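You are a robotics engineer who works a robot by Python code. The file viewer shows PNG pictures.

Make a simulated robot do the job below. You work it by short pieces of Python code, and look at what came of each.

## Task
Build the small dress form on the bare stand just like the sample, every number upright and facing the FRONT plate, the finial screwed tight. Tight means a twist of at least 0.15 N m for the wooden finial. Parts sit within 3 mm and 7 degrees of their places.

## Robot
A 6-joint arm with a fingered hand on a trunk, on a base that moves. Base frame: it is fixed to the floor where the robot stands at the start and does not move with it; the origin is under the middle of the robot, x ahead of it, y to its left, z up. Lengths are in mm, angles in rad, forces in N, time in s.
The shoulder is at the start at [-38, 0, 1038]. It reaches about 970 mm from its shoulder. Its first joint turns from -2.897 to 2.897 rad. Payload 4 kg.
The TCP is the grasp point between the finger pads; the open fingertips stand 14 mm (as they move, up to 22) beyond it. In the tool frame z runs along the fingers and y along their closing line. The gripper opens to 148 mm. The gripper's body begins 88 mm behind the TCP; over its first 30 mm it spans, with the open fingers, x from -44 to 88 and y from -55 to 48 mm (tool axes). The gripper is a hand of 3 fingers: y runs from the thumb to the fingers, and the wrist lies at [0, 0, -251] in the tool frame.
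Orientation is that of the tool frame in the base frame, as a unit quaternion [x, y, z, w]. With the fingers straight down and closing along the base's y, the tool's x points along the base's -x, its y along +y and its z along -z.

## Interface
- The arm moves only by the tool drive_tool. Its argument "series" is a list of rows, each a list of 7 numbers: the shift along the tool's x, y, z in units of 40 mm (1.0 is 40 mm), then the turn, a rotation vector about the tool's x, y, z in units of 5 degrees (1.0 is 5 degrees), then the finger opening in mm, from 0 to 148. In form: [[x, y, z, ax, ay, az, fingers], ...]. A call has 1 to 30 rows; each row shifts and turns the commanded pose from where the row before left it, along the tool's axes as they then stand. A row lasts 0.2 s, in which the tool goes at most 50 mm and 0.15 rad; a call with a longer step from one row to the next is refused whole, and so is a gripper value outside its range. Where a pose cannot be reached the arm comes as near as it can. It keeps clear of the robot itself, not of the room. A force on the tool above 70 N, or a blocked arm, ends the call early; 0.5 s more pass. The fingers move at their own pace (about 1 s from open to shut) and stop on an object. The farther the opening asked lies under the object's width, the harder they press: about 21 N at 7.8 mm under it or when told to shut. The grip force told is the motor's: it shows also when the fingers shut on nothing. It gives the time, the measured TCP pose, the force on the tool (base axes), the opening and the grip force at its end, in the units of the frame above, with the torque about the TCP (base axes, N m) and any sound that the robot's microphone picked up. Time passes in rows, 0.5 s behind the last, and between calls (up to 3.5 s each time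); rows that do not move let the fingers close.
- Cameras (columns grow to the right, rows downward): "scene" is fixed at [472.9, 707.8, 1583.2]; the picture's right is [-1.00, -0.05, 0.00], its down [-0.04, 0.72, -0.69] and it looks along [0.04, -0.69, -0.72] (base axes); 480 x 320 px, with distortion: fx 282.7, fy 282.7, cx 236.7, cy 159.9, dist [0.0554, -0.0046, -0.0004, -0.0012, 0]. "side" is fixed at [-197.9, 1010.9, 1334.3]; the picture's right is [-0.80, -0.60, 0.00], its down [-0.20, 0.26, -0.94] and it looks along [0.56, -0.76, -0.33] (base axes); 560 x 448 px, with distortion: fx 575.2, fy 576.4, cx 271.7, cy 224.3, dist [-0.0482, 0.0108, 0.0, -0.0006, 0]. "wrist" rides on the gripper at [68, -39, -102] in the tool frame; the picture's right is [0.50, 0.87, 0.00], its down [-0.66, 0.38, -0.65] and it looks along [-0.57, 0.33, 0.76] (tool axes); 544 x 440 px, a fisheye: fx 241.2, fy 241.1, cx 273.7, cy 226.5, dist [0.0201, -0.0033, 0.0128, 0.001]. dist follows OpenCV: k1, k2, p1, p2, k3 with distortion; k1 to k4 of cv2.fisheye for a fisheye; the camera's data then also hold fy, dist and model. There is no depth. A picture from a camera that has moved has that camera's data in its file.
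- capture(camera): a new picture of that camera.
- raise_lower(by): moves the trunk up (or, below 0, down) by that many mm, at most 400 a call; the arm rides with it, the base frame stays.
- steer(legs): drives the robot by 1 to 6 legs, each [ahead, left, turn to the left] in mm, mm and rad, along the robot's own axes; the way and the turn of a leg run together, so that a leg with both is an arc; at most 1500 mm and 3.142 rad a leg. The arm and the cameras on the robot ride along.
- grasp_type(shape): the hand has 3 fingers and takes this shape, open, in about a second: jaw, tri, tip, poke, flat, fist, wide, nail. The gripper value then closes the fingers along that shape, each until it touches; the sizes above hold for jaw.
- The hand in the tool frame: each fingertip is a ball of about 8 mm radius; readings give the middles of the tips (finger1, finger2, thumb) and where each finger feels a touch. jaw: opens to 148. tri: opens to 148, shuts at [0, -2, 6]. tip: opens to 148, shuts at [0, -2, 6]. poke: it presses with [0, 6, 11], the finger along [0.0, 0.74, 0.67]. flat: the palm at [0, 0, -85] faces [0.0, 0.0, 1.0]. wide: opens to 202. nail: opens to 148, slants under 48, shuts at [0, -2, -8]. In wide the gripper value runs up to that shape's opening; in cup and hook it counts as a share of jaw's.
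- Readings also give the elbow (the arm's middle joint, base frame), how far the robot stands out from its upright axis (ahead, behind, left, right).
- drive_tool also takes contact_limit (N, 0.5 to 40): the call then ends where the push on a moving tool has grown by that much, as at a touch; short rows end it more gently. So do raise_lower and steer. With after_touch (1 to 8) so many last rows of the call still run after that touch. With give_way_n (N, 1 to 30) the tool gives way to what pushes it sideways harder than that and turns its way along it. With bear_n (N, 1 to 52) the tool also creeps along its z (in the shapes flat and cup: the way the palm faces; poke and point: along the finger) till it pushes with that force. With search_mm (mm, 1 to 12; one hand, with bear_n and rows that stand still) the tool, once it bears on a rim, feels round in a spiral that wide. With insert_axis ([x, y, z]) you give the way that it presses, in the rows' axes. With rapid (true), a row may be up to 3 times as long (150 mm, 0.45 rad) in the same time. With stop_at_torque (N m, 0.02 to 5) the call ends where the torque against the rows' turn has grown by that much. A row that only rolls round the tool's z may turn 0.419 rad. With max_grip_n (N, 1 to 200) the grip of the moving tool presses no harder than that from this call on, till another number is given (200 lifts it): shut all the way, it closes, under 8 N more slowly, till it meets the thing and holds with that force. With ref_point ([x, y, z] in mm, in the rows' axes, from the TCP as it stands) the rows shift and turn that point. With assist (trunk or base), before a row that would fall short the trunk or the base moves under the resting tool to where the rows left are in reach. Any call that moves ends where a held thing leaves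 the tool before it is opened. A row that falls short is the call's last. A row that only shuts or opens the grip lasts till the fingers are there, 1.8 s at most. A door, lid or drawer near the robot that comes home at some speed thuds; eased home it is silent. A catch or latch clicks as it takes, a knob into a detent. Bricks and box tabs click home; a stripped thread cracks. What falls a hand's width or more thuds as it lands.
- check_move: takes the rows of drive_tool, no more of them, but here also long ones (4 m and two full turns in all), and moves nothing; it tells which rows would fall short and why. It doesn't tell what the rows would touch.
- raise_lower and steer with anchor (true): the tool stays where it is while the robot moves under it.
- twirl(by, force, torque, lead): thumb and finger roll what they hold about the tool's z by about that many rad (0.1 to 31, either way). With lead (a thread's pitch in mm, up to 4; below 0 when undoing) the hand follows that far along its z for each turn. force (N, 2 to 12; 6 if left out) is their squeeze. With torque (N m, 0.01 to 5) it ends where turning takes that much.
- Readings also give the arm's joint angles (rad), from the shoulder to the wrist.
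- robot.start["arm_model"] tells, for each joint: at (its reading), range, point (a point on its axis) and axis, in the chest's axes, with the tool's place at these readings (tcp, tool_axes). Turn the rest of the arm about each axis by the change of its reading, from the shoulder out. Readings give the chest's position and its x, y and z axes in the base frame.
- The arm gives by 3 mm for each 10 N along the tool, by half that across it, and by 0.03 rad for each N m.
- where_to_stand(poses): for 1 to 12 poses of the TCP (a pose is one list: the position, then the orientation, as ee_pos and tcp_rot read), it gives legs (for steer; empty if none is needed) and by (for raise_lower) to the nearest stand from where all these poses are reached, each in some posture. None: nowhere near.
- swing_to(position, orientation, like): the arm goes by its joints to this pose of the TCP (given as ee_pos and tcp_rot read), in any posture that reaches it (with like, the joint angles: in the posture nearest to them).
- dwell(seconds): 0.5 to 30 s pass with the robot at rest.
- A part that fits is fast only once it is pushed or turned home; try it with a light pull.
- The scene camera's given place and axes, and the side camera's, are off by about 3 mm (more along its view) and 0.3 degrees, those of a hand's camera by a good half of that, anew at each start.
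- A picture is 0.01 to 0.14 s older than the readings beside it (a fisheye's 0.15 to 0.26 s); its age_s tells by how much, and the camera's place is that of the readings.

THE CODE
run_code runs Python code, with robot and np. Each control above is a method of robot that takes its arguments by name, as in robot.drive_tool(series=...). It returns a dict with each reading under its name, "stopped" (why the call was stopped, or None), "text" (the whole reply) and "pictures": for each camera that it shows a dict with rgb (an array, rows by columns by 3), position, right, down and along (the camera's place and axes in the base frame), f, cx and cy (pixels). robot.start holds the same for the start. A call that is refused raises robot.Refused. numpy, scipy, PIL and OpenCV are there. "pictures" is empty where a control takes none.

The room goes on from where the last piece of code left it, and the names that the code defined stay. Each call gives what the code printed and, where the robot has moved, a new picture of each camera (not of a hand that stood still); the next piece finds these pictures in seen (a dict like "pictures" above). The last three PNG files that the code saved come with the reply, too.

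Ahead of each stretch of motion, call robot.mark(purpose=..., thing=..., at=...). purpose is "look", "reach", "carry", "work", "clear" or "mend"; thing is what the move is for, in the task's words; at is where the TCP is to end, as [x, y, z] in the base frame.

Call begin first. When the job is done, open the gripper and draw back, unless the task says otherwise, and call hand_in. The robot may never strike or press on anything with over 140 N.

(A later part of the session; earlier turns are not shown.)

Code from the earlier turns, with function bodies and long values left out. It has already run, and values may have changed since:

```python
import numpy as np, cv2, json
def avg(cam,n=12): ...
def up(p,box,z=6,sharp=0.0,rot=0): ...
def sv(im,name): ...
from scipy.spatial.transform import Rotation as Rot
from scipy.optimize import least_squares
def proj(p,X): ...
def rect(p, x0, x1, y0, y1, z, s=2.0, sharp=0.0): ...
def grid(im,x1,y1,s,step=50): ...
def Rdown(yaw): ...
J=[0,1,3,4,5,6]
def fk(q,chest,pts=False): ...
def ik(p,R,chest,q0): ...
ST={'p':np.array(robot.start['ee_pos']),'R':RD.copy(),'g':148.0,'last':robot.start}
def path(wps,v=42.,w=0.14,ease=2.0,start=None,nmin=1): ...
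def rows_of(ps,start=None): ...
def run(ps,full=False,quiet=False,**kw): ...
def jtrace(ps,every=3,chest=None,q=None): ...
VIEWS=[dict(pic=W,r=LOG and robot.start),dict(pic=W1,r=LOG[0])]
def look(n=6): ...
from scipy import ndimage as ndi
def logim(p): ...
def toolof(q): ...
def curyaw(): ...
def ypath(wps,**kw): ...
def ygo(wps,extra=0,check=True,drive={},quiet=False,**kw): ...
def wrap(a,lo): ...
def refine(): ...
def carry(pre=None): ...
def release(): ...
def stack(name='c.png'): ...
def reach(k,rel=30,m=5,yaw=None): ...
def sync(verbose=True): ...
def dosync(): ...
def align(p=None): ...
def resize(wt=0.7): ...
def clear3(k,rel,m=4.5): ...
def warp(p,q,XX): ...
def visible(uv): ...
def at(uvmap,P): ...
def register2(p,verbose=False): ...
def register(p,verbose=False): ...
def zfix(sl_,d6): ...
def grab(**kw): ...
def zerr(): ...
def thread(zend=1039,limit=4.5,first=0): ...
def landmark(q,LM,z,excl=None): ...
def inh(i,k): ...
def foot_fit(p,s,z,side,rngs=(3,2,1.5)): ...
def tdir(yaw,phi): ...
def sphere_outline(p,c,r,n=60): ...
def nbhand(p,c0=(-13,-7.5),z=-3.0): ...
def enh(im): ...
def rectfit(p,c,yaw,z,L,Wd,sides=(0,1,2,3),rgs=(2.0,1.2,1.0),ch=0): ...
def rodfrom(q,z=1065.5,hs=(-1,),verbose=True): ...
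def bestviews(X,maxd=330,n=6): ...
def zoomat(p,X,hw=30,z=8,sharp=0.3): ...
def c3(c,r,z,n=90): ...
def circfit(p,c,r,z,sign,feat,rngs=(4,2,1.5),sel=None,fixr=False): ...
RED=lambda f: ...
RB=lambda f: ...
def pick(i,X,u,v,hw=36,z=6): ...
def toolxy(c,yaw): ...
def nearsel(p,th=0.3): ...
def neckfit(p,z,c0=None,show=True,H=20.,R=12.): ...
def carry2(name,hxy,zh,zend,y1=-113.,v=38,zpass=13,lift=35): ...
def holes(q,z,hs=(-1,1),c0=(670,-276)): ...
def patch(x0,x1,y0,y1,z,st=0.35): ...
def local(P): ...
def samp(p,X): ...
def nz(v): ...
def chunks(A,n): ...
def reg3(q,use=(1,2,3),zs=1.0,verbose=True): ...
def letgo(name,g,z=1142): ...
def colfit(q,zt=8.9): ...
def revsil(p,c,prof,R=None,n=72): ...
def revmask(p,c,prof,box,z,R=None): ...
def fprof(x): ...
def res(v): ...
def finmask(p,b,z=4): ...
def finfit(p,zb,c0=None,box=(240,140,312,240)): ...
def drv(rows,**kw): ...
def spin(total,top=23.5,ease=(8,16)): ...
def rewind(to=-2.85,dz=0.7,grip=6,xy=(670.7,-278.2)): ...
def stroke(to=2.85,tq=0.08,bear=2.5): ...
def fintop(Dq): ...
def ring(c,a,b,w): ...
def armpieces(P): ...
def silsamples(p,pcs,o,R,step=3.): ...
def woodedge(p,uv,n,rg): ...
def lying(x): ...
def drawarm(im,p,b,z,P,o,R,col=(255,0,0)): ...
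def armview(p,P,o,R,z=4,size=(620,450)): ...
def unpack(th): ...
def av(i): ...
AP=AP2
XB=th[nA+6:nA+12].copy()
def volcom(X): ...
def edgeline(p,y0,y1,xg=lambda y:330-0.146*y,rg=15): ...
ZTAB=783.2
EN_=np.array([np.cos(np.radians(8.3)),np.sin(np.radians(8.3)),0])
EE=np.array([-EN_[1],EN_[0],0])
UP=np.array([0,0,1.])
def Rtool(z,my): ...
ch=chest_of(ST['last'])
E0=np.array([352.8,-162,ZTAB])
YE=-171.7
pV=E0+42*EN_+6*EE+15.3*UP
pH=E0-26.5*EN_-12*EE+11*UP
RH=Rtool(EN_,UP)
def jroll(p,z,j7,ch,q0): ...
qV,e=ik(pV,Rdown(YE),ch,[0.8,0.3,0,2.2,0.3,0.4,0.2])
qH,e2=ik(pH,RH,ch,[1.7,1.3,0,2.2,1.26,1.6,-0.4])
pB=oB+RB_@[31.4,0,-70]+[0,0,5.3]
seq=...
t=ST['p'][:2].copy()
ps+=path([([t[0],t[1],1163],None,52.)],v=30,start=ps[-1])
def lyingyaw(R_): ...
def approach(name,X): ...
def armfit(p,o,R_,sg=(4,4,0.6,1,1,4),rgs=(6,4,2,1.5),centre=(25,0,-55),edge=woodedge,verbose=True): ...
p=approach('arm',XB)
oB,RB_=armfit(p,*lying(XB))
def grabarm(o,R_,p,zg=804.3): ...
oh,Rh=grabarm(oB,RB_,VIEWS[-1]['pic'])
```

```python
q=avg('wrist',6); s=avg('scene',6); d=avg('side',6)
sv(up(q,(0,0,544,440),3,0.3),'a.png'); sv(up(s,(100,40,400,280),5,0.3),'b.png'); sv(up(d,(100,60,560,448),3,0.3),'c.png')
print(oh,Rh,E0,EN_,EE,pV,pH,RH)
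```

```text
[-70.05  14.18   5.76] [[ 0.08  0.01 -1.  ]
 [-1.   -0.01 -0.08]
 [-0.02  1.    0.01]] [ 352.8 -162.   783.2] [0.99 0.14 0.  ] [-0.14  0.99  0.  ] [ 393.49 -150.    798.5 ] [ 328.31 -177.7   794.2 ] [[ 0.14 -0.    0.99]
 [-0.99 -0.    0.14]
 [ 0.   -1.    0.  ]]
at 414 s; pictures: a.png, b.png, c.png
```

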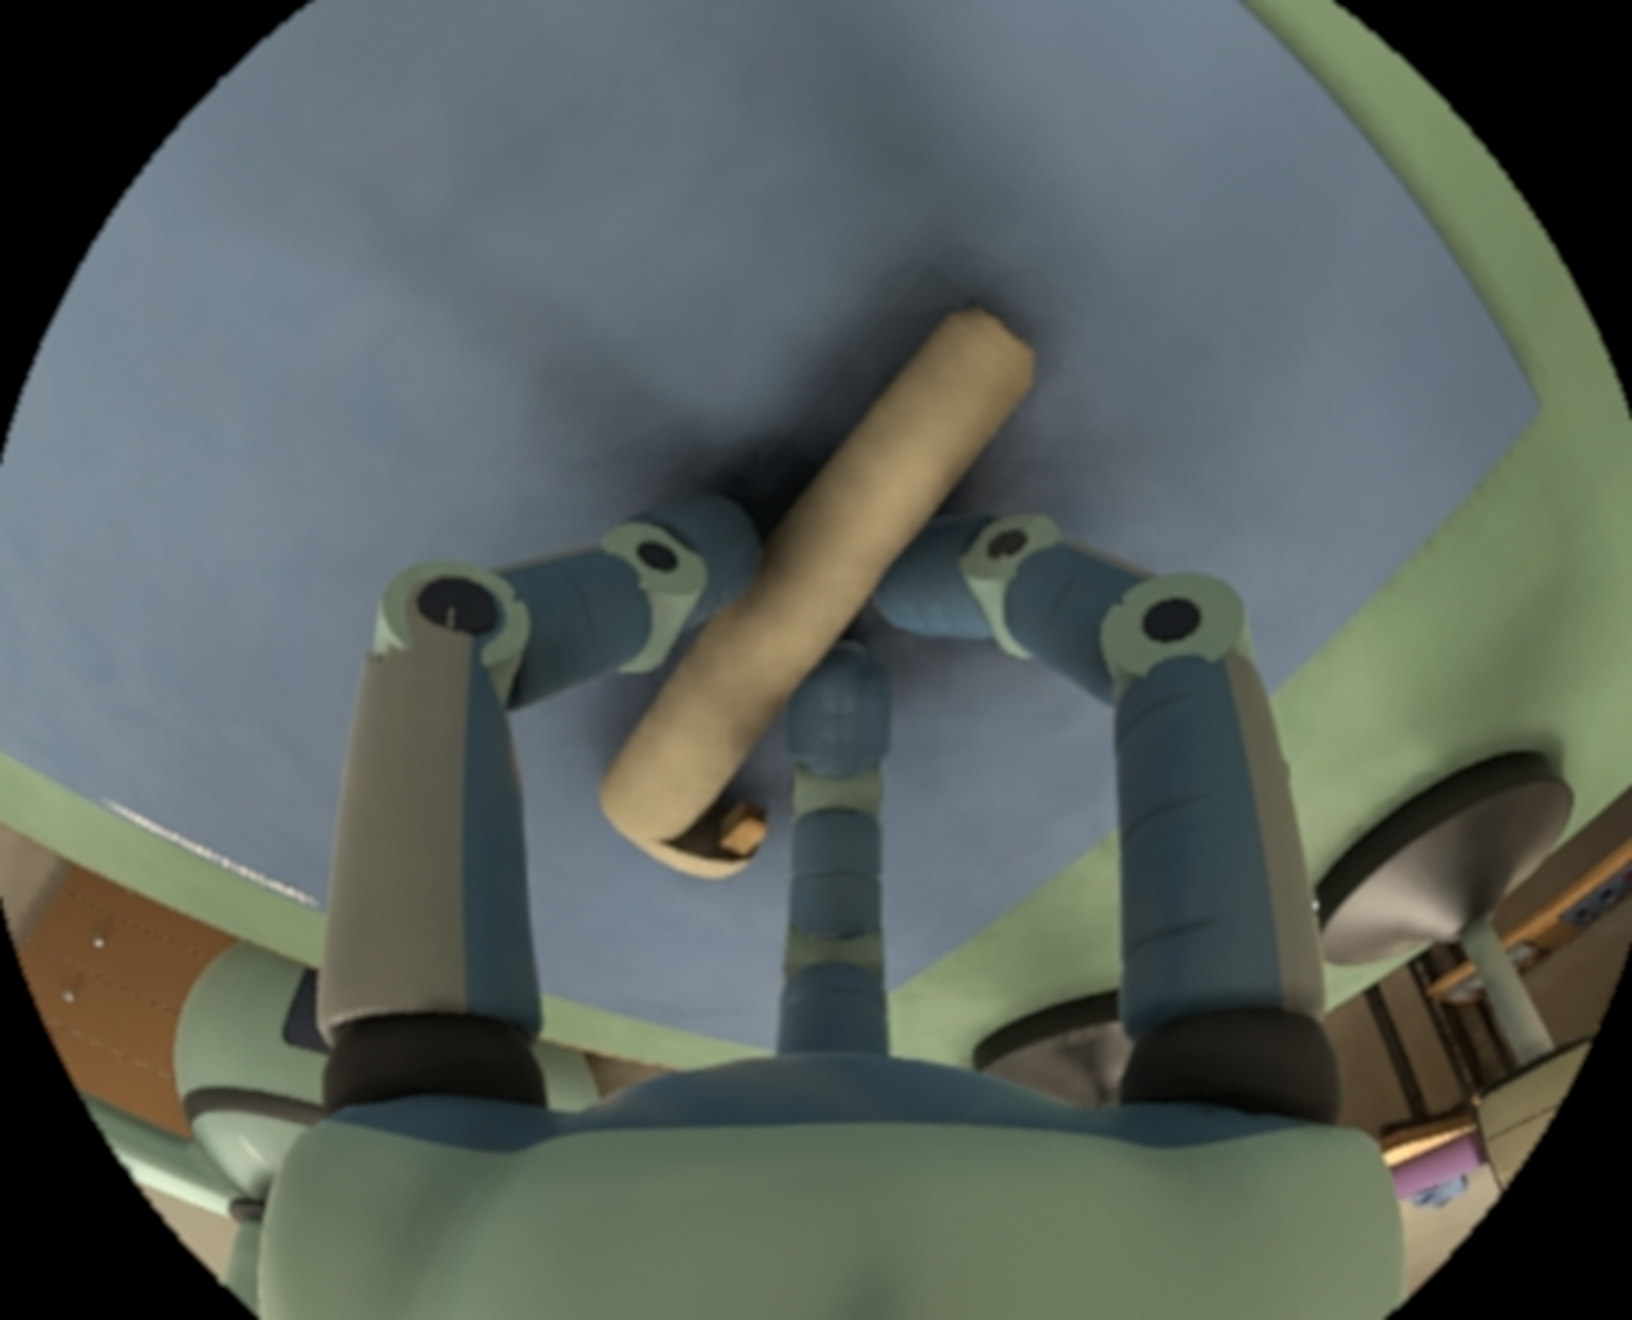

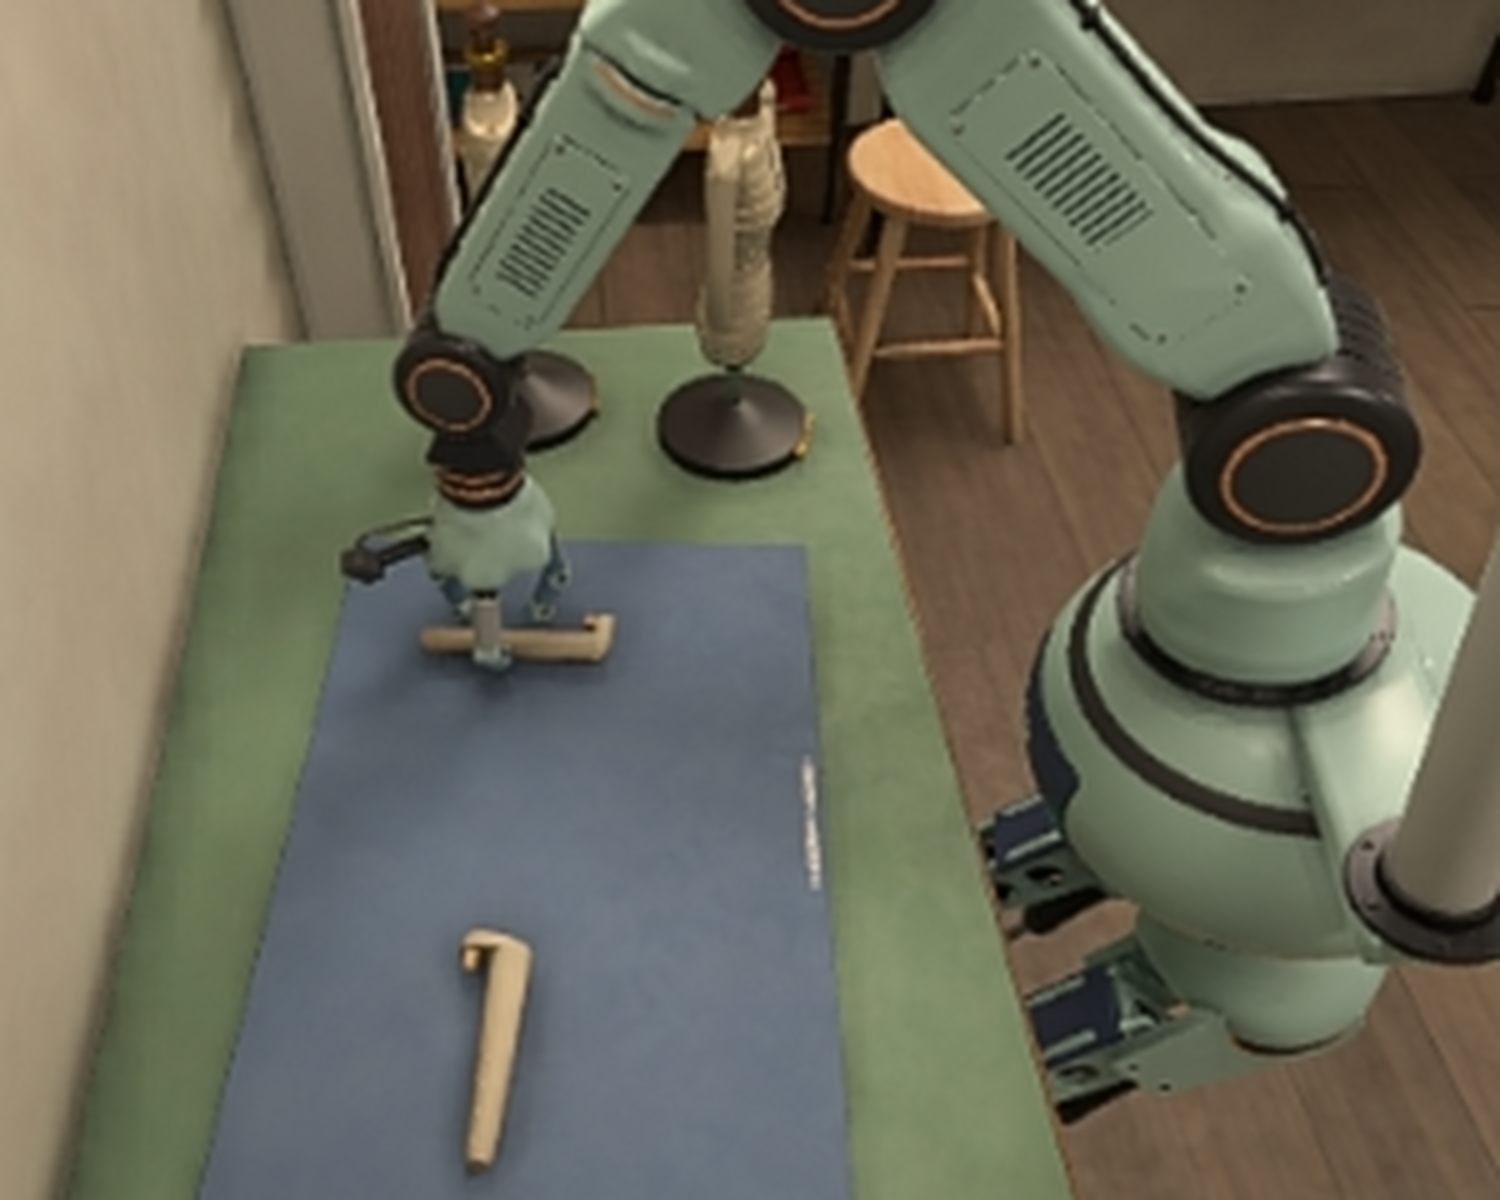

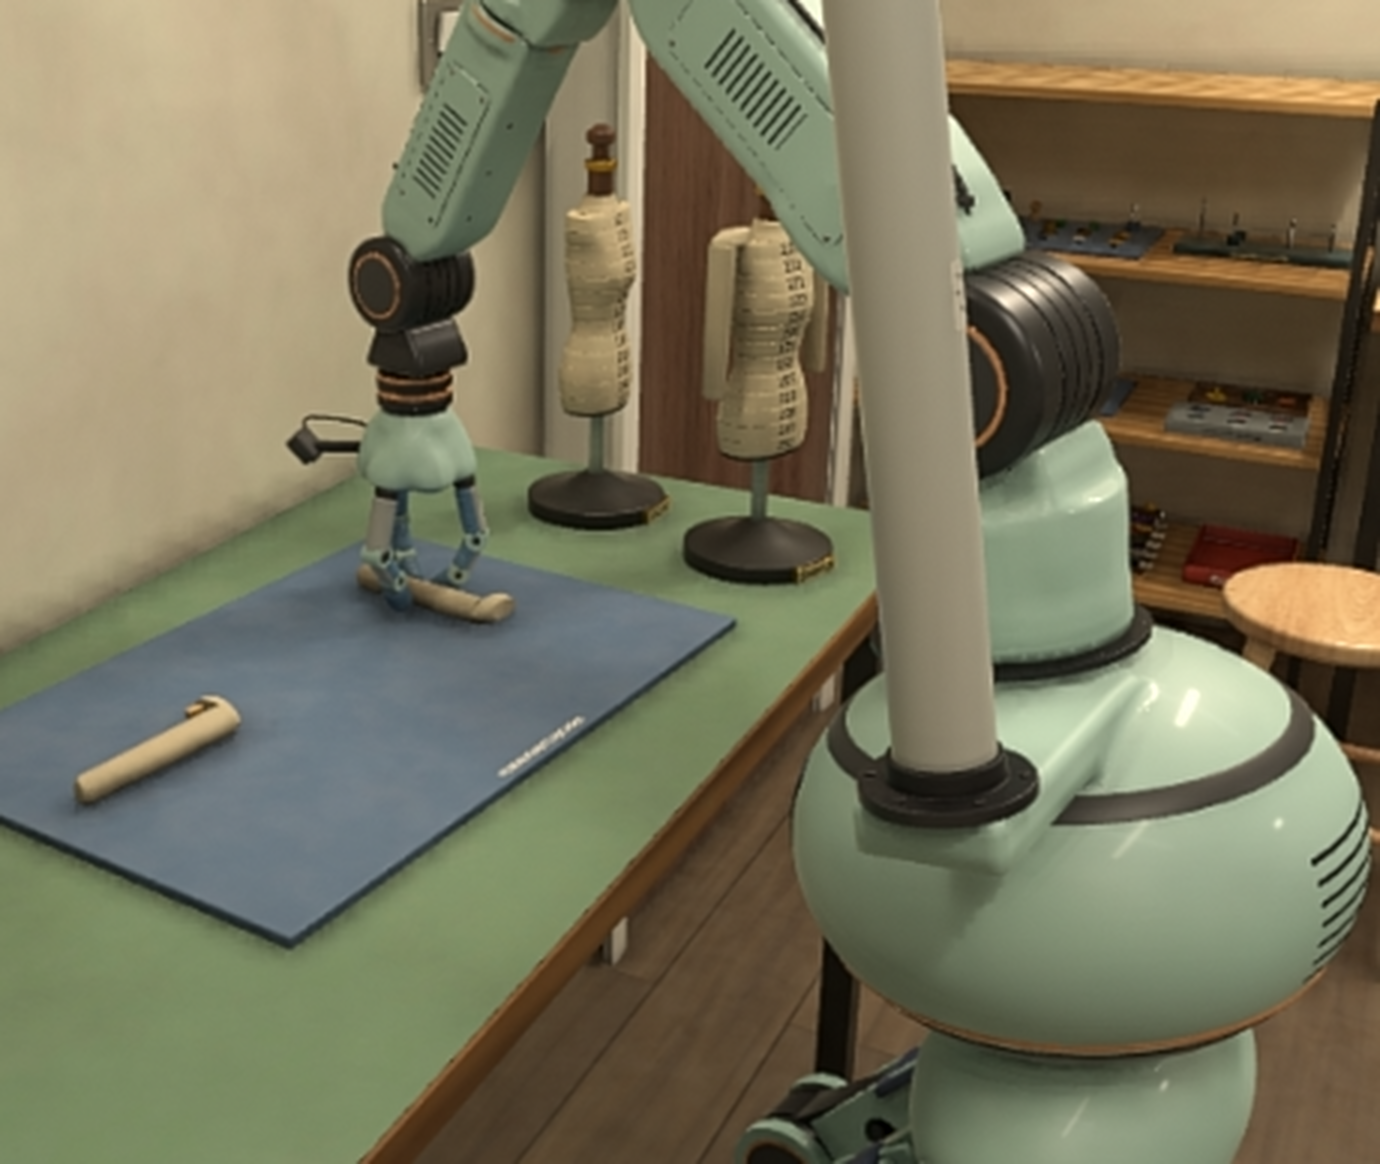

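```python
y1=-167.2
R1=Rdown(y1); Ra=R1@Rh; print('w heading',np.degrees(np.arctan2(Ra[1,2],Ra[0,2])))
def setpose(oh,Rh,y1,we=-28,ee=4):
    R1=Rdown(y1); a=R1@(oh+Rh@[25,0,we]); return (E0+ee*EE-a)[:2]
t=setpose(oh,Rh,y1); print(t)
p0=ST['p'].copy()
robot.mark(purpose='carry',thing='arm',at=[t[0],t[1],798.5])
ps,y=ypath([([p0[0],p0[1],p0[2]+14],None,20)],v=6); 
ST0=dict(ST); ST['p']=ps[-1][0]
ps2,y=ypath([([p0[0]-25,p0[1]-4,832],ST['yaw']+1,20),([450,-70,836],-170,20),([t[0],t[1]+6,826],y1,20),([t[0],t[1],814],y1,20)],v=30)
ST['p']=ST0['p']; ps=ps+ps2+[ps2[-1]]; print(len(ps)); tx=robot.check_move(series=rows_of(ps[:30]))['text']; print(tx)
assert 'every row is in reach' in tx
r=run(ps,max_grip_n=7); ST['yaw']=y; dosync(); q=look(6); sv(up(q,(0,0,544,440),3,0.3),'a.png')
print(edgeline(q,-260,-60))
```

```text
w heading -171.73807021757244
[ 393.29 -157.46]
18
every row is in reach
fingertips at the last pose, as now bent (base frame): [[409.0, -164.0, 810.0], [384.0, -170.0, 810.0], [388.0, -135.0, 808.0]]
t 417.4 stop: None | pos [ 392.5 -157.   813.3] err [-0.79  0.46 -0.7 ] rot err deg [0.1  0.13 0.06]
   F [-0.5, -0.8, 0.1] T [0.03, -0.05, 0.03] w 27.3 gf 7.2 tips [[11.4, 10.1, 2.7], [-10.7, 8.7, 4.3], [0.3, -22.2, 5.6]] q [0.77, 0.337, 0.0, 2.452, 0.475, 0.26, 0.126]
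    {'touch': [[12.0, 4.1, 5.2], [-11.1, 3.4, 5.3], [0.4, -16.5, 5.2]], "joints allow a turn about the tool's z of": [2.793, -3.142]}
sync 14 [ 0.26 -0.26  0.09] [-0.02  0.06  0.02] rms 0.28
(array([356.66,  -0.15]), 25, np.float64(0.08400898291560921))
at 417 s; pictures: scene, wrist, side, a.png
```

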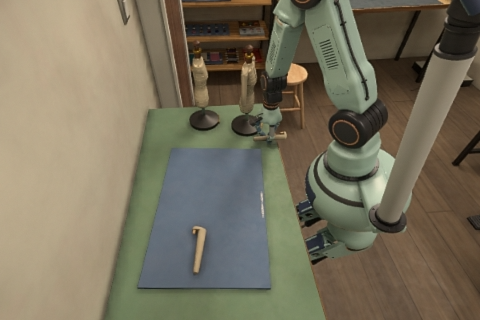

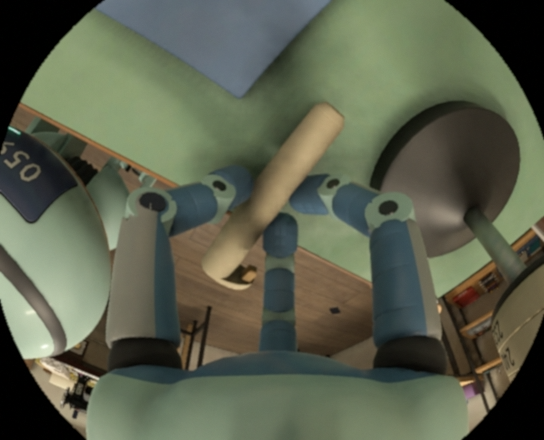

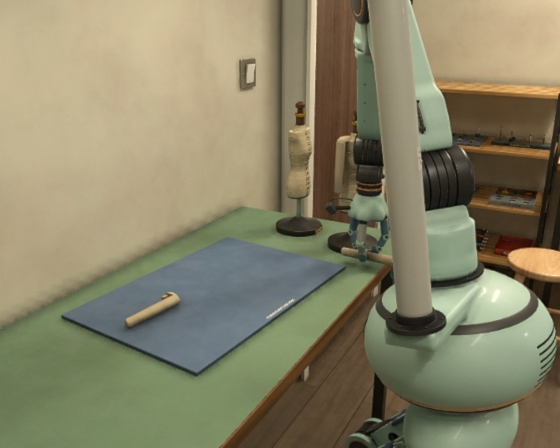

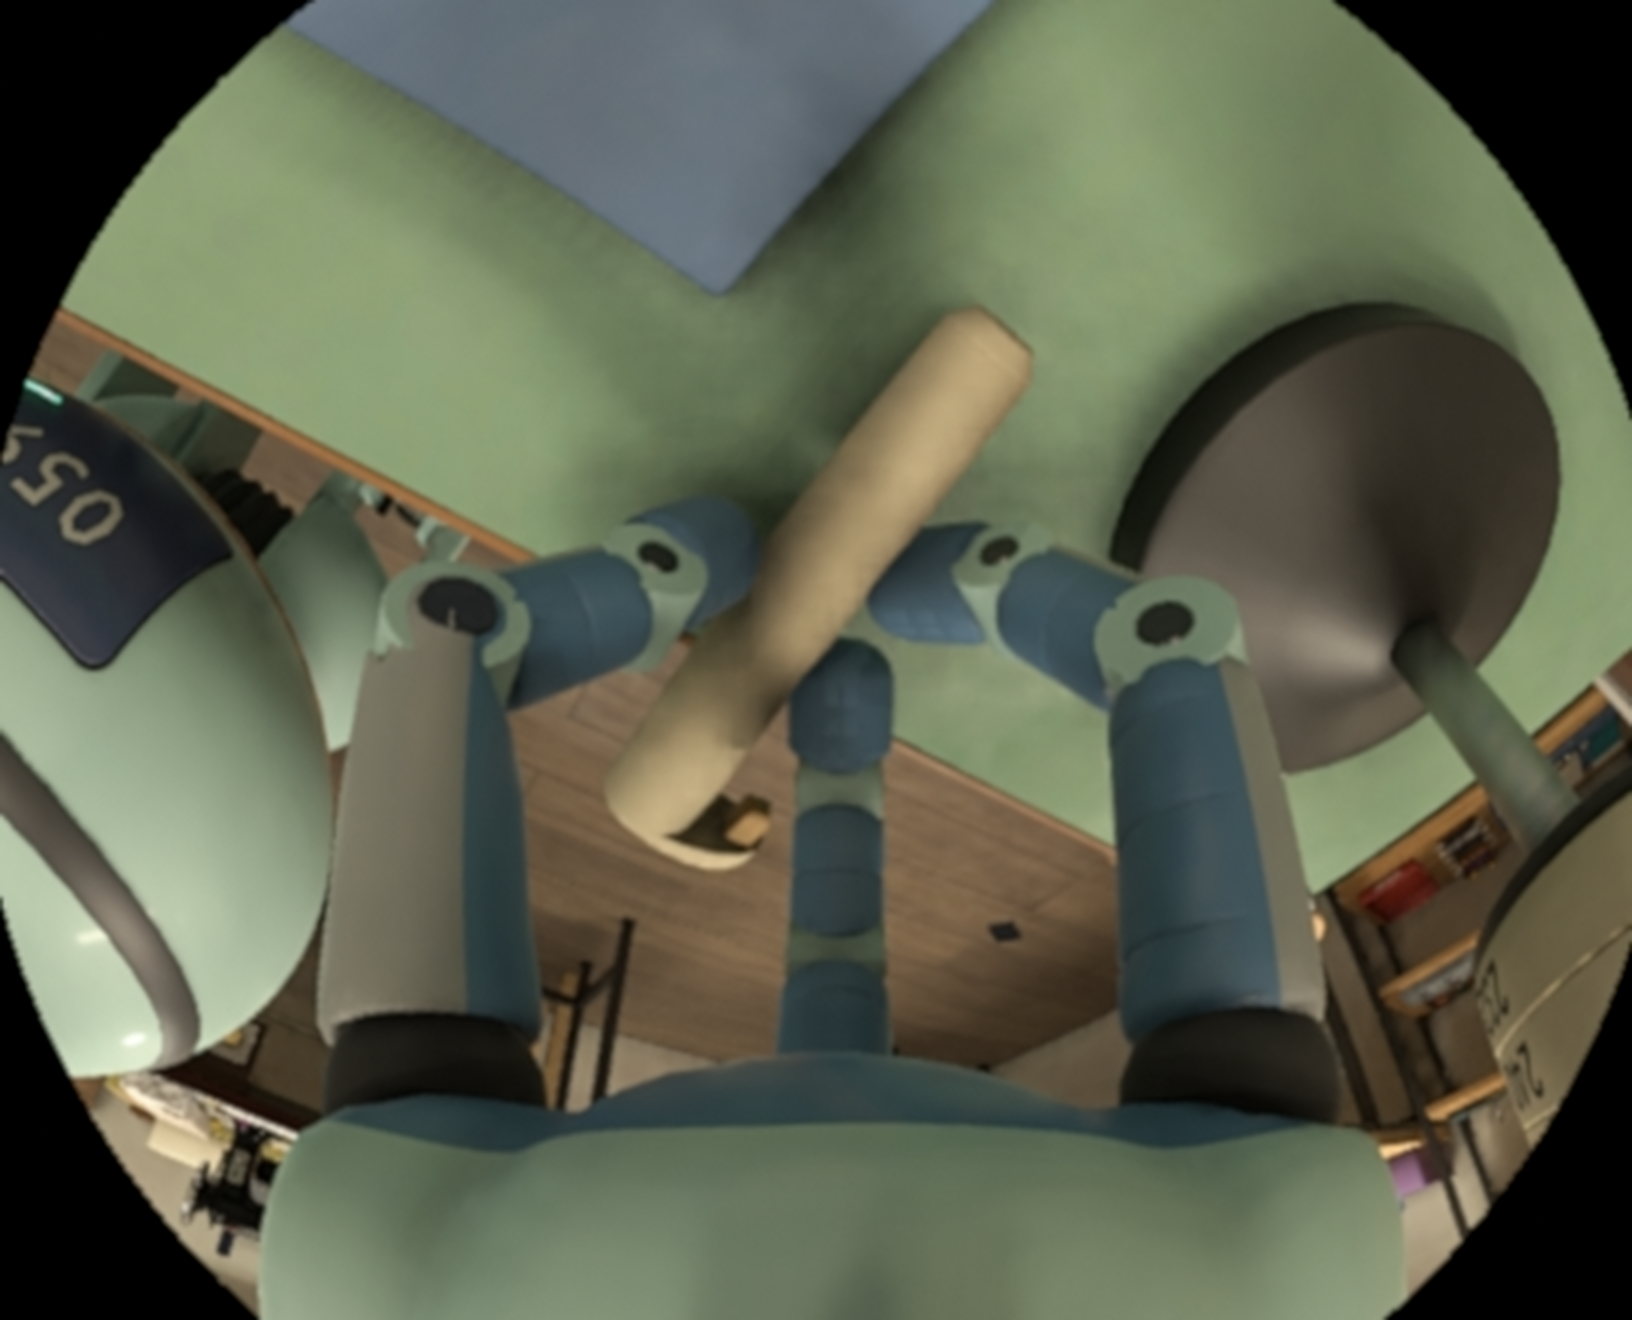

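```python
qE=q
im=rect(q,300,480,-260,-40,ZTAB,s=6); im=grid(im,480,-40,6,20); sv(im,'a.png')
print(q['position'])
for i,vw in enumerate(VIEWS):
    p=vw['pic']
    try:
        e=edgeline(p,-260,-20)
        if e[1]>8: print(i,p['position'],e)
    except Exception as ex: pass
```

```text
[ 450.1 -104.1  916.9]
1 [ 269.8 -173.7  979.1] (array([350.07,  -0.14]), 27, np.float64(0.06751077119061755))
2 [ 195.4  -76.3 1095.6] (array([343.75,  -0.15]), 59, np.float64(0.17444077917030754))
3 [ 397.3  -15.4 1097.9] (array([353.86,  -0.15]), 40, np.float64(0.08648955916842216))
11 [366.9 -24.2 907.2] (array([352.36,  -0.15]), 39, np.float64(0.04788632486008115))
12 [366.8 -24.2 907. ] (array([352.04,  -0.15]), 39, np.float64(0.057241449473808714))
13 [ 588.7 -121.2 1255.3] (array([355.15,  -0.14]), 41, np.float64(0.2631228273696635))
14 [ 748.3 -162.6 1250.7] (array([357.57,  -0.14]), 18, np.float64(0.22210946982352864))
15 [ 690.7 -207.1 1242.9] (array([354.01,  -0.15]), 11, np.float64(0.14708593606476938))
16 [ 691.5 -206.2 1235.6] (array([356.43,  -0.15]), 21, np.float64(0.17230029893668508))
17 [ 692.2 -207.3 1211.7] (array([356.74,  -0.15]), 24, np.float64(0.31658722198432887))
18 [ 692.9 -207.3 1141.5] (array([356.45,  -0.15]), 34, np.float64(0.15612757675034938))
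19 [ 691.1 -204.  1243.6] (array([351.21,  -0.15]), 13, np.float64(0.15032105497829296))
22 [ 694.9 -205.8 1245.2] (array([356.2 ,  -0.14]), 21, np.float64(0.19347212933719238))
25 [ 693.8 -206.  1244.1] (array([354.82,  -0.14]), 17, np.float64(0.1771849195259545))
26 [ 692.8 -206.7 1141.9] (array([357.96,  -0.15]), 33, np.float64(0.1663004074618475))
29 [ 691.2 -206.3 1243.8] (array([356.11,  -0.15]), 12, np.float64(0.21743356522696367))
30 [ 694.4 -208.4 1141.7] (array([356.36,  -0.15]), 31, np.float64(0.17941829581083701))
33 [ 695.4 -206.3 1243.4] (array([354.01,  -0.14]), 17, np.float64(0.24114111135419414))
34 [ 694.3 -208.4 1244.3] (array([352.8 ,  -0.15]), 15, np.float64(0.28237407675931436))
37 [ 705.2 -207.4 1241.9] (array([357.07,  -0.15]), 15, np.float64(0.2946275113569934))
38 [ 704.7 -210.  1140.8] (array([355.64,  -0.15]), 19, np.float64(0.15493680504968133))
41 [ 696.8 -207.3 1243. ] (array([357.43,  -0.15]), 14, np.float64(0.25643464760374357))
42 [ 695.9 -210.1 1140.5] (array([357.56,  -0.15]), 32, np.float64(0.19674540765676207))
43 [540.6  17.  930.4] (array([358.65,  -0.15]), 30, np.float64(0.18754805855156897))
44 [542.6  14.5 907. ] (array([358.19,  -0.15]), 18, np.float64(0.1848740886957107))
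45 [ 692.4 -205.7 1243. ] (array([357.32,  -0.14]), 22, np.float64(0.26011541542117556))
46 [ 689.5 -206.8 1139.7] (array([356.37,  -0.15]), 32, np.float64(0.1891982678880697))
49 [ 690.8 -207.6 1245.1] (array([354.47,  -0.14]), 14, np.float64(0.24416701744711178))
50 [ 690.2 -207.4 1142.7] (array([355.36,  -0.15]), 34, np.float64(0.20504661776809507))
53 [ 691.5 -209.2 1244. ] (array([355.11,  -0.16]), 19, np.float64(0.15079792859219943))
54 [ 692.9 -208.9 1140.8] (array([355.58,  -0.15]), 35, np.float64(0.18244998075712315))
55 [ 696.6 -207.7 1242.8] (array([353.3 ,  -0.14]), 19, np.float64(0.2958007933452933))
58 [ 694.  -208.8 1244.6] (array([356.04,  -0.14]), 15, np.float64(0.21607165377838644))
59 [ 693.  -207.5 1141. ] (array([357.54,  -0.15]), 32, np.float64(0.1925111963753099))
62 [ 695.  -206.1 1243.1] (array([354.27,  -0.14]), 18, np.float64(0.263573902915728))
63 [ 693.5 -207.2 1244.7] (array([354.53,  -0.15]), 15, np.float64(0.25961988214378096))
74 [ 661.6 -212.2 1246.8] (array([352.63,  -0.14]), 10, np.float64(0.18716391392411325))
75 [ 661.1 -213.4 1244.6] (array([355.59,  -0.15]), 11, np.float64(0.34493743385444375))
76 [ 662.2 -211.5 1190.7] (array([352.82,  -0.15]), 13, np.float64(0.3022062602213662))
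77 [ 662.  -212.6 1245. ] (array([351.48,  -0.15]), 10, np.float64(0.2807357532860615))
80 [ 661.4 -201.2 1243.9] (array([355.12,  -0.15]), 16, np.float64(0.19939074912908694))
81 [ 661.1 -200.  1240.3] (array([356.2 ,  -0.15]), 14, np.float64(0.19846597928600151))
82 [ 658.6 -201.4 1198.8] (array([353.5 ,  -0.15]), 13, np.float64(0.32663650628935104))
83 [ 658.5 -199.7 1244.8] (array([354.01,  -0.15]), 17, np.float64(0.3277459481422227))
93 [ 659.2 -199.  1224. ] (array([354.93,  -0.15]), 13, np.float64(0.25317554654331786))
94 [ 660.5 -200.1 1202.8] (array([356.07,  -0.15]), 16, np.float64(0.3304243374551922))
95 [ 659.7 -201.  1247.2] (array([353.2 ,  -0.15]), 12, np.float64(0.10204538714851807))
99 [ 660.3 -202.3 1252.8] (array([354.17,  -0.15]), 15, np.float64(0.22891595669664078))
100 [ 659.8 -201.1 1241.6] (array([353.79,  -0.14]), 12, np.float64(0.128781482514424))
105 [ 712.4 -212.3 1236.4] (array([358.78,  -0.12]), 19, np.float64(0.20202670909087317))
106 [ 724.9 -223.1 1236.7] (array([356.6 ,  -0.15]), 11, np.float64(0.32649882863841384))
107 [ 723.5 -223.3 1266.8] (array([352.68,  -0.15]), 17, np.float64(0.331406324410624))
110 [ 450.1 -104.1  916.9] (array([356.68,  -0.15]), 35, np.float64(0.07684907095893401))
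at 417 s; pictures: a.png
```

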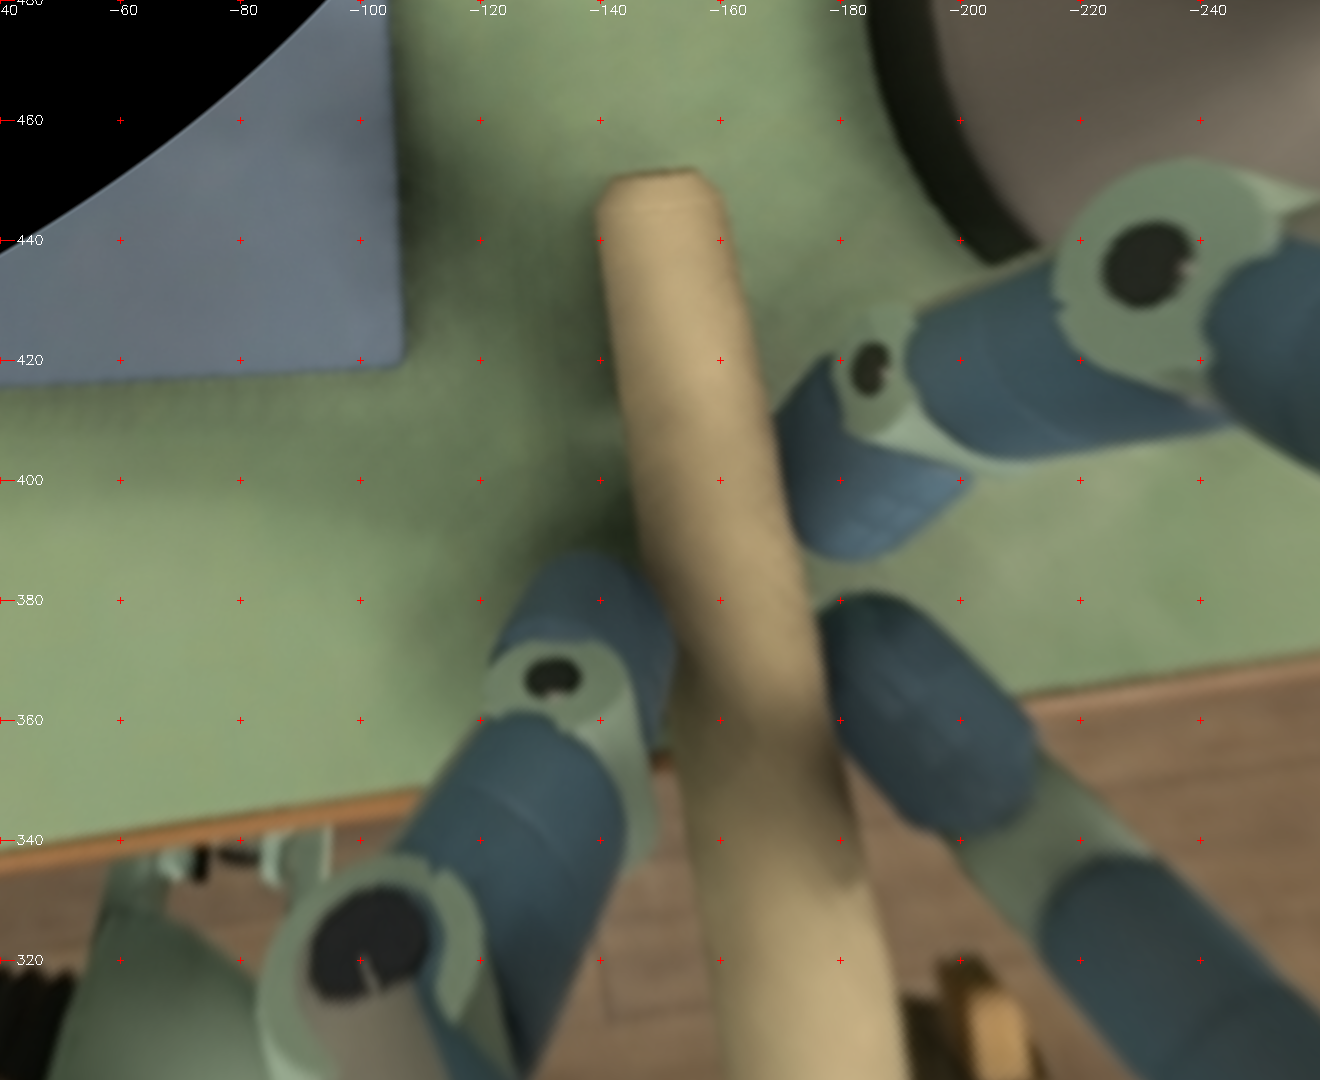

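```python
zs=[810,805.5,802,800]+list(np.arange(798.8,790,-1.2))
ps=[(np.r_[ST['p'][:2],z],ST['R'],20.) for z in zs]
r=run(ps,contact_limit=1.8); dosync(); print(r['text'][-900:])
q=look(6); sv(up(q,(100,60,444,340),4,0.3),'a.png')
```

```text
t 419.8 stop: stopped in row 9: the force on the tool changed by as much as was asked; the commanded pose now lies on the row's line, as far along as the tool got | pos [ 393.1 -157.3  796.6] err [-0.44  0.42  6.2 ] rot err deg [ 0.12  0.07 -0.08]
   F [-0.7, 0.2, 0.6] T [0.01, 0.02, -0.01] w 27.3 gf 6.5 tips [[11.4, 10.1, 2.7], [-10.4, 9.6, 3.7], [0.3, -22.2, 5.6]] q [0.761, 0.391, 0.0, 2.45, 0.576, 0.213, 0.03]
    {'touch': [[11.7, 2.2, 5.4], [-10.4, 4.3, 5.2], [-0.9, -17.6, 5.6]], "joints allow a turn about the tool's z of": [2.967, -2.967], 'stopped in row 9': "the force on the tool changed by as much as was asked; the commanded pose now lies on the row's line, as far along as the tool got"}
sync 14 [ 0.43 -0.39 -0.6 ] [-0.13 -0.07  0.08] rms 0.28
time_s: 419.8
ee_pos: [393.1, -157.3, 796.6]
tcp_rot: [0.994, 0.111, -0.001, -0.001]
ft_force: [-0.7, 0.2, 0.6]
wrist_torque: [0.01, 0.02, -0.01]
gripper_width: 27.3
grasp_force: 6.5
shape: tip
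fingertips: [[11.4, 10.1, 2.7], [-10.4, 9.6, 3.7], [0.3, -22.2, 5.6]]
touch: [[11.7, 2.2, 5.4], [-10.4, 4.3, 5.2], [-0.9, -17.6, 5.6]]
joint angles: [0.761, 0.391, 0.0, 2.45, 0.576, 0.213, 0.03]
elbow: [350.0, -61.8, 1379.9]
joints allow a turn about the tool's z of: [2.967, -2.967]
trunk travel left (down, up): [-226.0, 91.0]
robot x, y, heading: [199.6, 58.8, 0.003]
stands out: [277.0, 302.0, 346.0, 269.0]
chest position: [134.1, 60.1, 1078.5]
chest axes: [[0.9858, 0.0026, -0.1682], [-0.0027, 1.0, 0.0], [0.1682, 0.0005, 0.9858]]
stopped in row 9: the force on the tool changed by as much as was asked; the commanded pose now lies on the row's line, as far along as the tool got
at 420 s; pictures: scene, wrist, side, a.png
```

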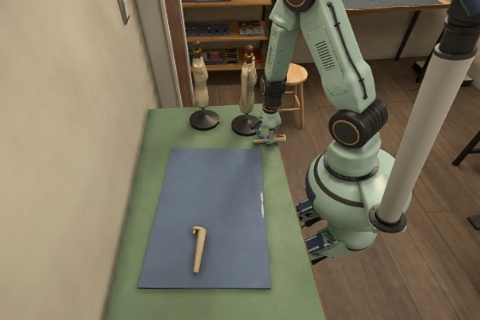

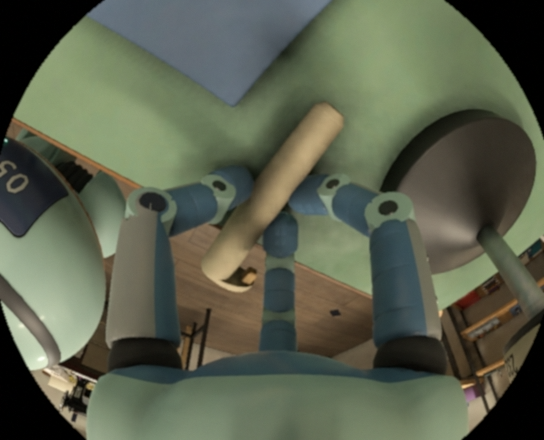

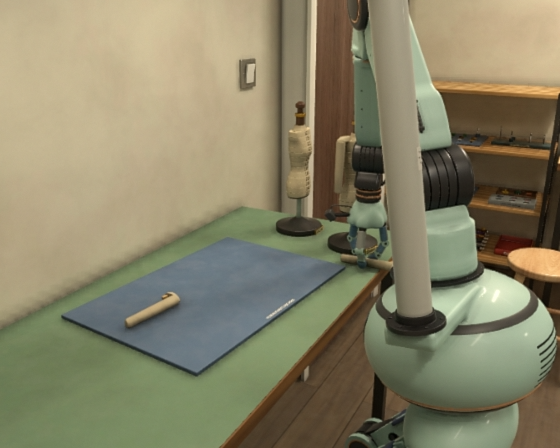

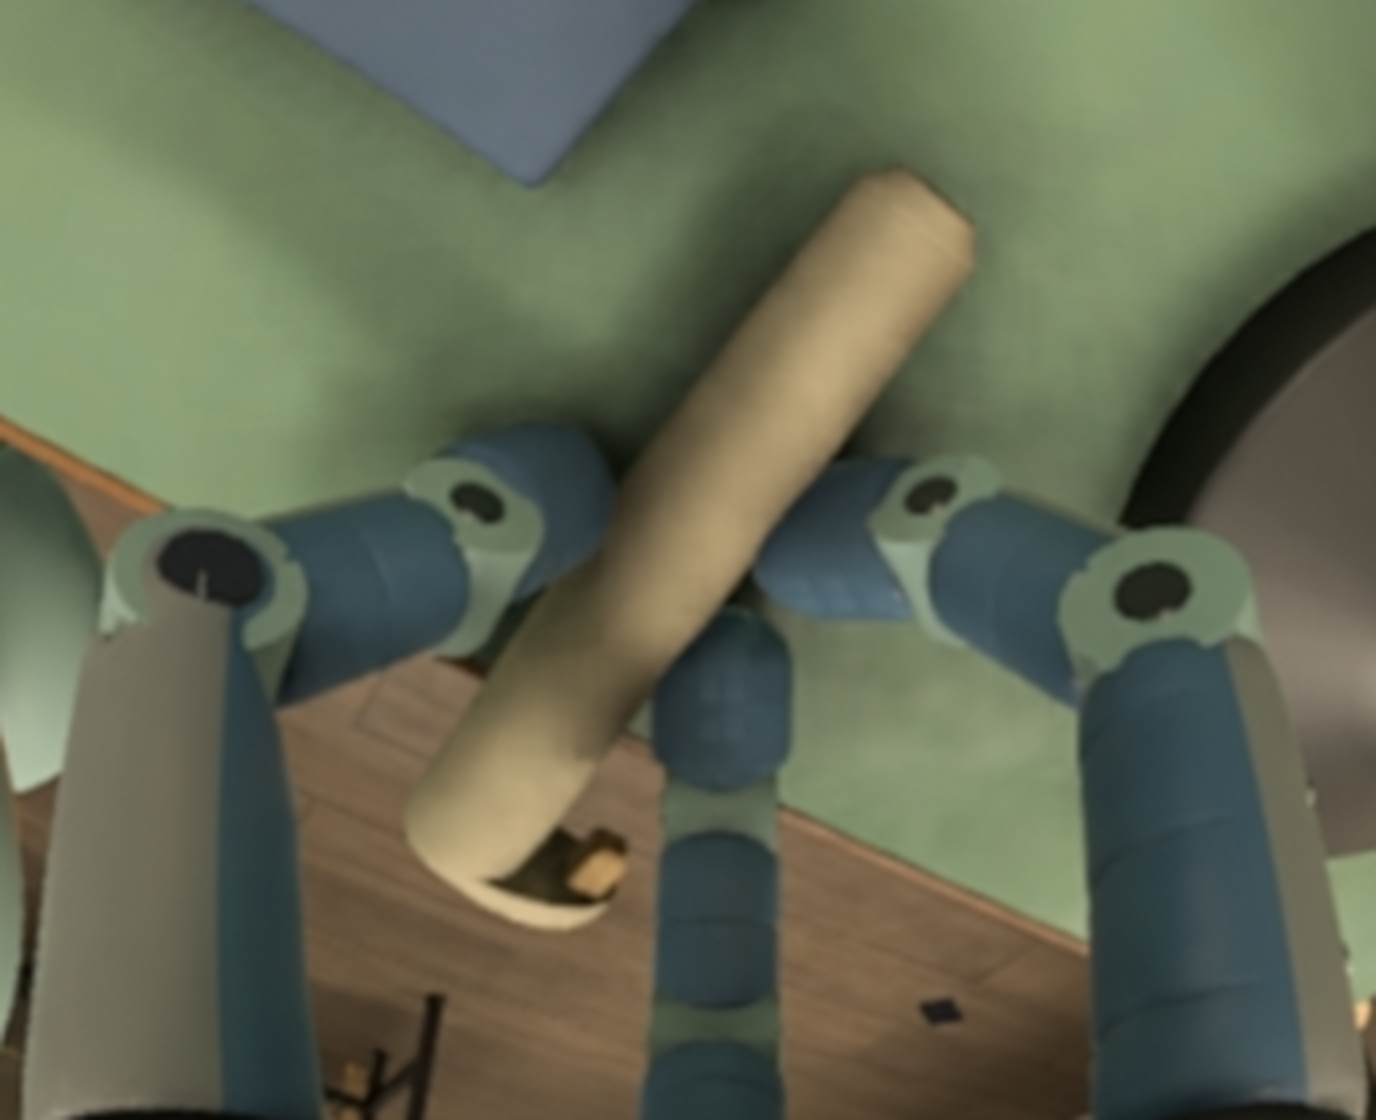

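```python
robot.mark(purpose='clear',thing='arm',at=[float(x) for x in ST['p']])
p=ST['p']+[0,0,0.8]
ps=[(p,ST['R'],float(g)) for g in (27,31,35,39,43,48,53,58,63,68,74,74,74)]
r=run(ps); dosync(); q=look(6); sv(up(q,(100,60,444,340),4,0.3),'a.png')
```

```text
t 424.1 stop: None | pos [ 393.1 -157.3  796.9] err [-0.43  0.39  0.1 ] rot err deg [ 0.13  0.07 -0.08]
   F [0.1, 0.9, 0.8] T [0.01, 0.01, 0.03] w 73.2 gf 0.0 tips [[38.8, 21.9, 6.5], [-38.5, 22.9, 5.9], [-0.8, -45.2, 5.8]] q [0.761, 0.389, 0.0, 2.45, 0.574, 0.215, 0.031]
    {'mean force': [0.05, -0.02, 0.17], "joints allow a turn about the tool's z of": [2.967, -2.967]}
sync 14 [0.06 0.09 0.09] [ 0.07 -0.04  0.  ] rms 0.26
at 424 s; pictures: scene, wrist, side, a.png
```

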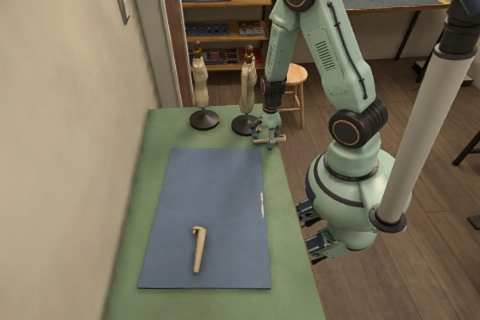

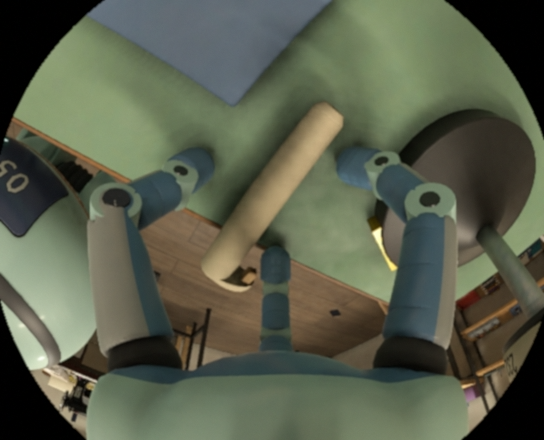

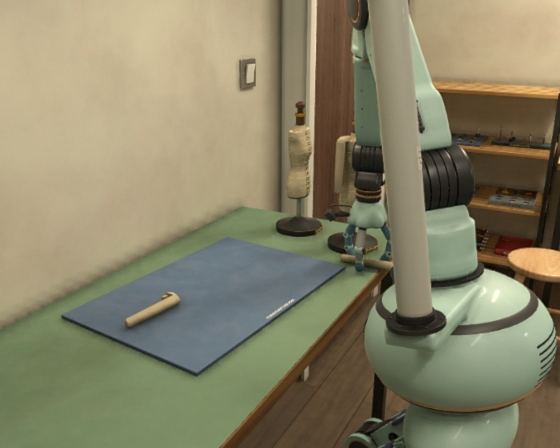

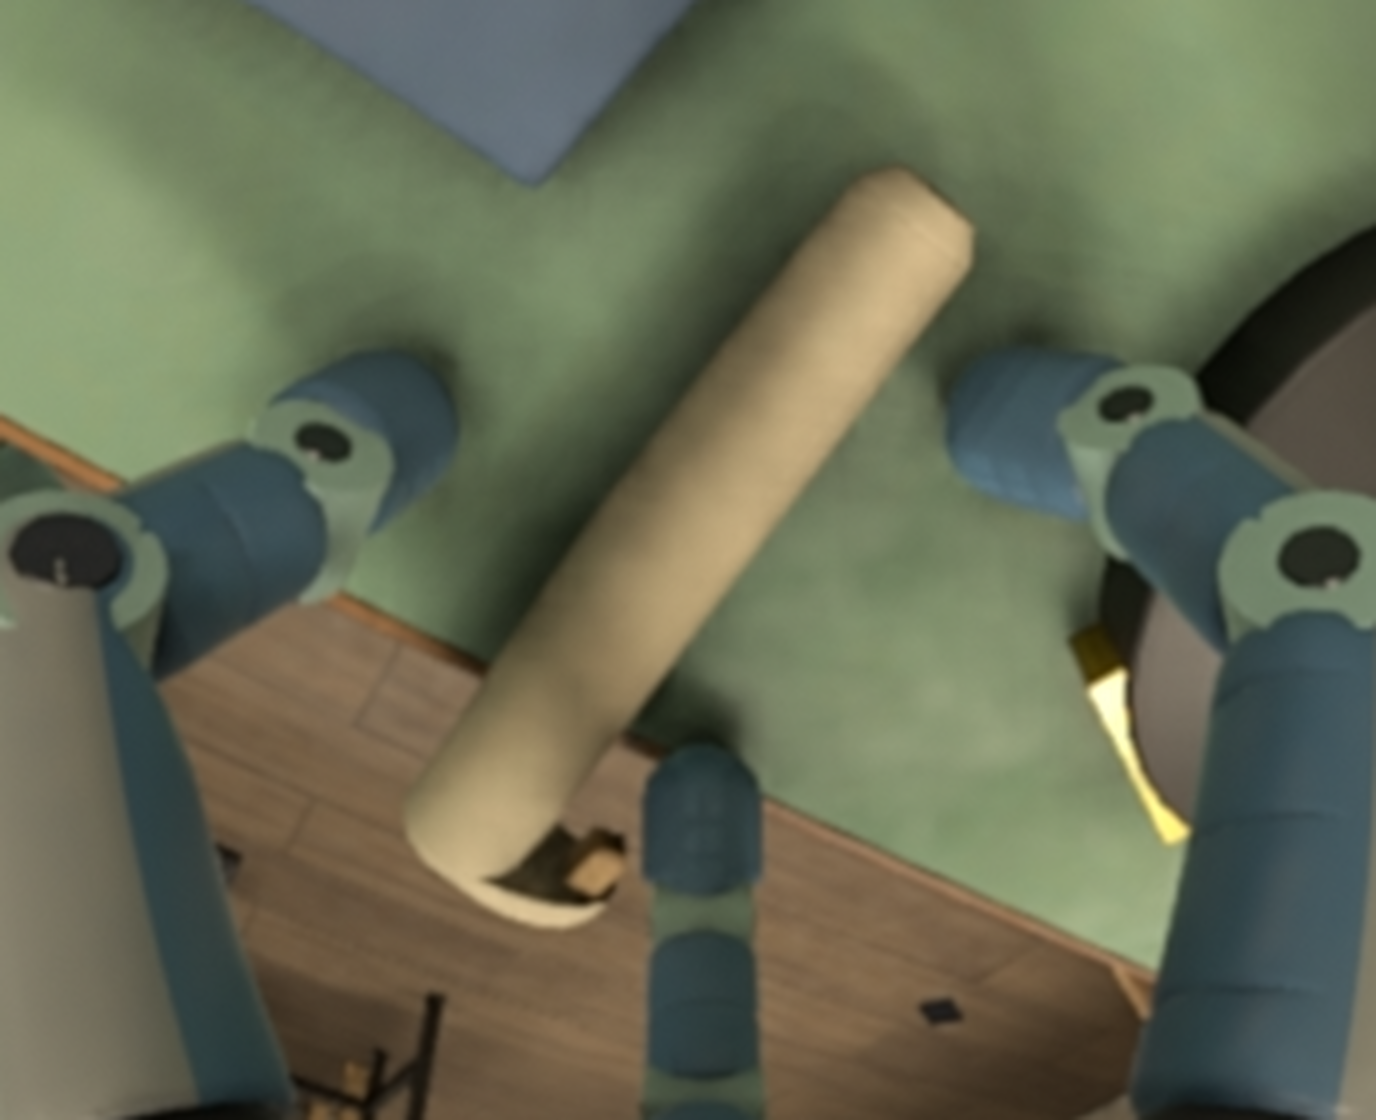

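```python
def anyedge(p,uv,n,rg,noblue=True,thr=5):
    f=p['f32']; ss=np.arange(-rg-3,rg+3.01,.2); Q=uv[:,None]+n[:,None]*ss[None,:,None]
    C=np.stack([ndi.map_coordinates(f[...,c],[Q[...,1],Q[...,0]],order=1,mode='nearest') for c in range(3)],-1)
    G=ndi.gaussian_filter1d(C,3,axis=1,order=1)*5; L=G.mean(-1); g=np.sqrt(0.35*L**2+4*((G-L[...,None])**2).mean(-1))
    def wood(c): return (c[...,1]/(c[...,0]+1)>0.79)&(c[...,1]/(c[...,0]+1)<0.99)&(c[...,2]/(c[...,0]+1)<0.75)&(c[...,0]>45)
    ok2=np.zeros(g.shape,bool); Ci,Co=C[:,:-24],C[:,24:]; ok2[:,12:-12]=wood(Ci)&((Co[...,2]<Co[...,0]*1.0) if noblue else True)
    g=g*ok2; j=g.argmax(1); i=np.arange(len(j)); j=np.clip(j,13,len(ss)-14)
    ok=(g[i,j]>thr)&(g[i,j-1]>0)&(g[i,j+1]>0)&(uv[:,1]>4)&(uv[:,1]<435)&(np.hypot(uv[:,0]-274,uv[:,1]-226)<275)
    return uv+n*ss[j][:,None],ok
qB1=q; pc,Rc=toolof(q); print('cam tool',pc,ST['p'])
oB,RB=armfit(q,pc+Rc@oh,Rc@Rh,sg=(3,3,1,1.5,1.5,3),rgs=(4,2,1.5),edge=anyedge)
print(oB,RB,'axis at w=-7',oB+RB@[25,0,-7],'foot',oB+RB@[28,0,-125]); sv(armview(q,AP,oB,RB,z=5,size=(1500,1200)),'a.png')
```

```text
cam tool [ 392.92 -158.79  797.65] [ 393.59 -157.6   796.9 ]
  armfit [-0.29 -0.17 -0.99 -0.56 -0.22  0.54] n 207 of 259 med px 0.1 sd [0.13 0.12 0.32 0.82 0.46 0.14]
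[ 327.79 -188.87  791.18] [[-0.15  0.01 -0.99]
 [ 0.99  0.01 -0.15]
 [ 0.   -1.   -0.01]] axis at w=-7 [ 330.85 -163.09  791.39] foot [ 446.96 -141.92  793.06]
at 424 s; pictures: a.png
```

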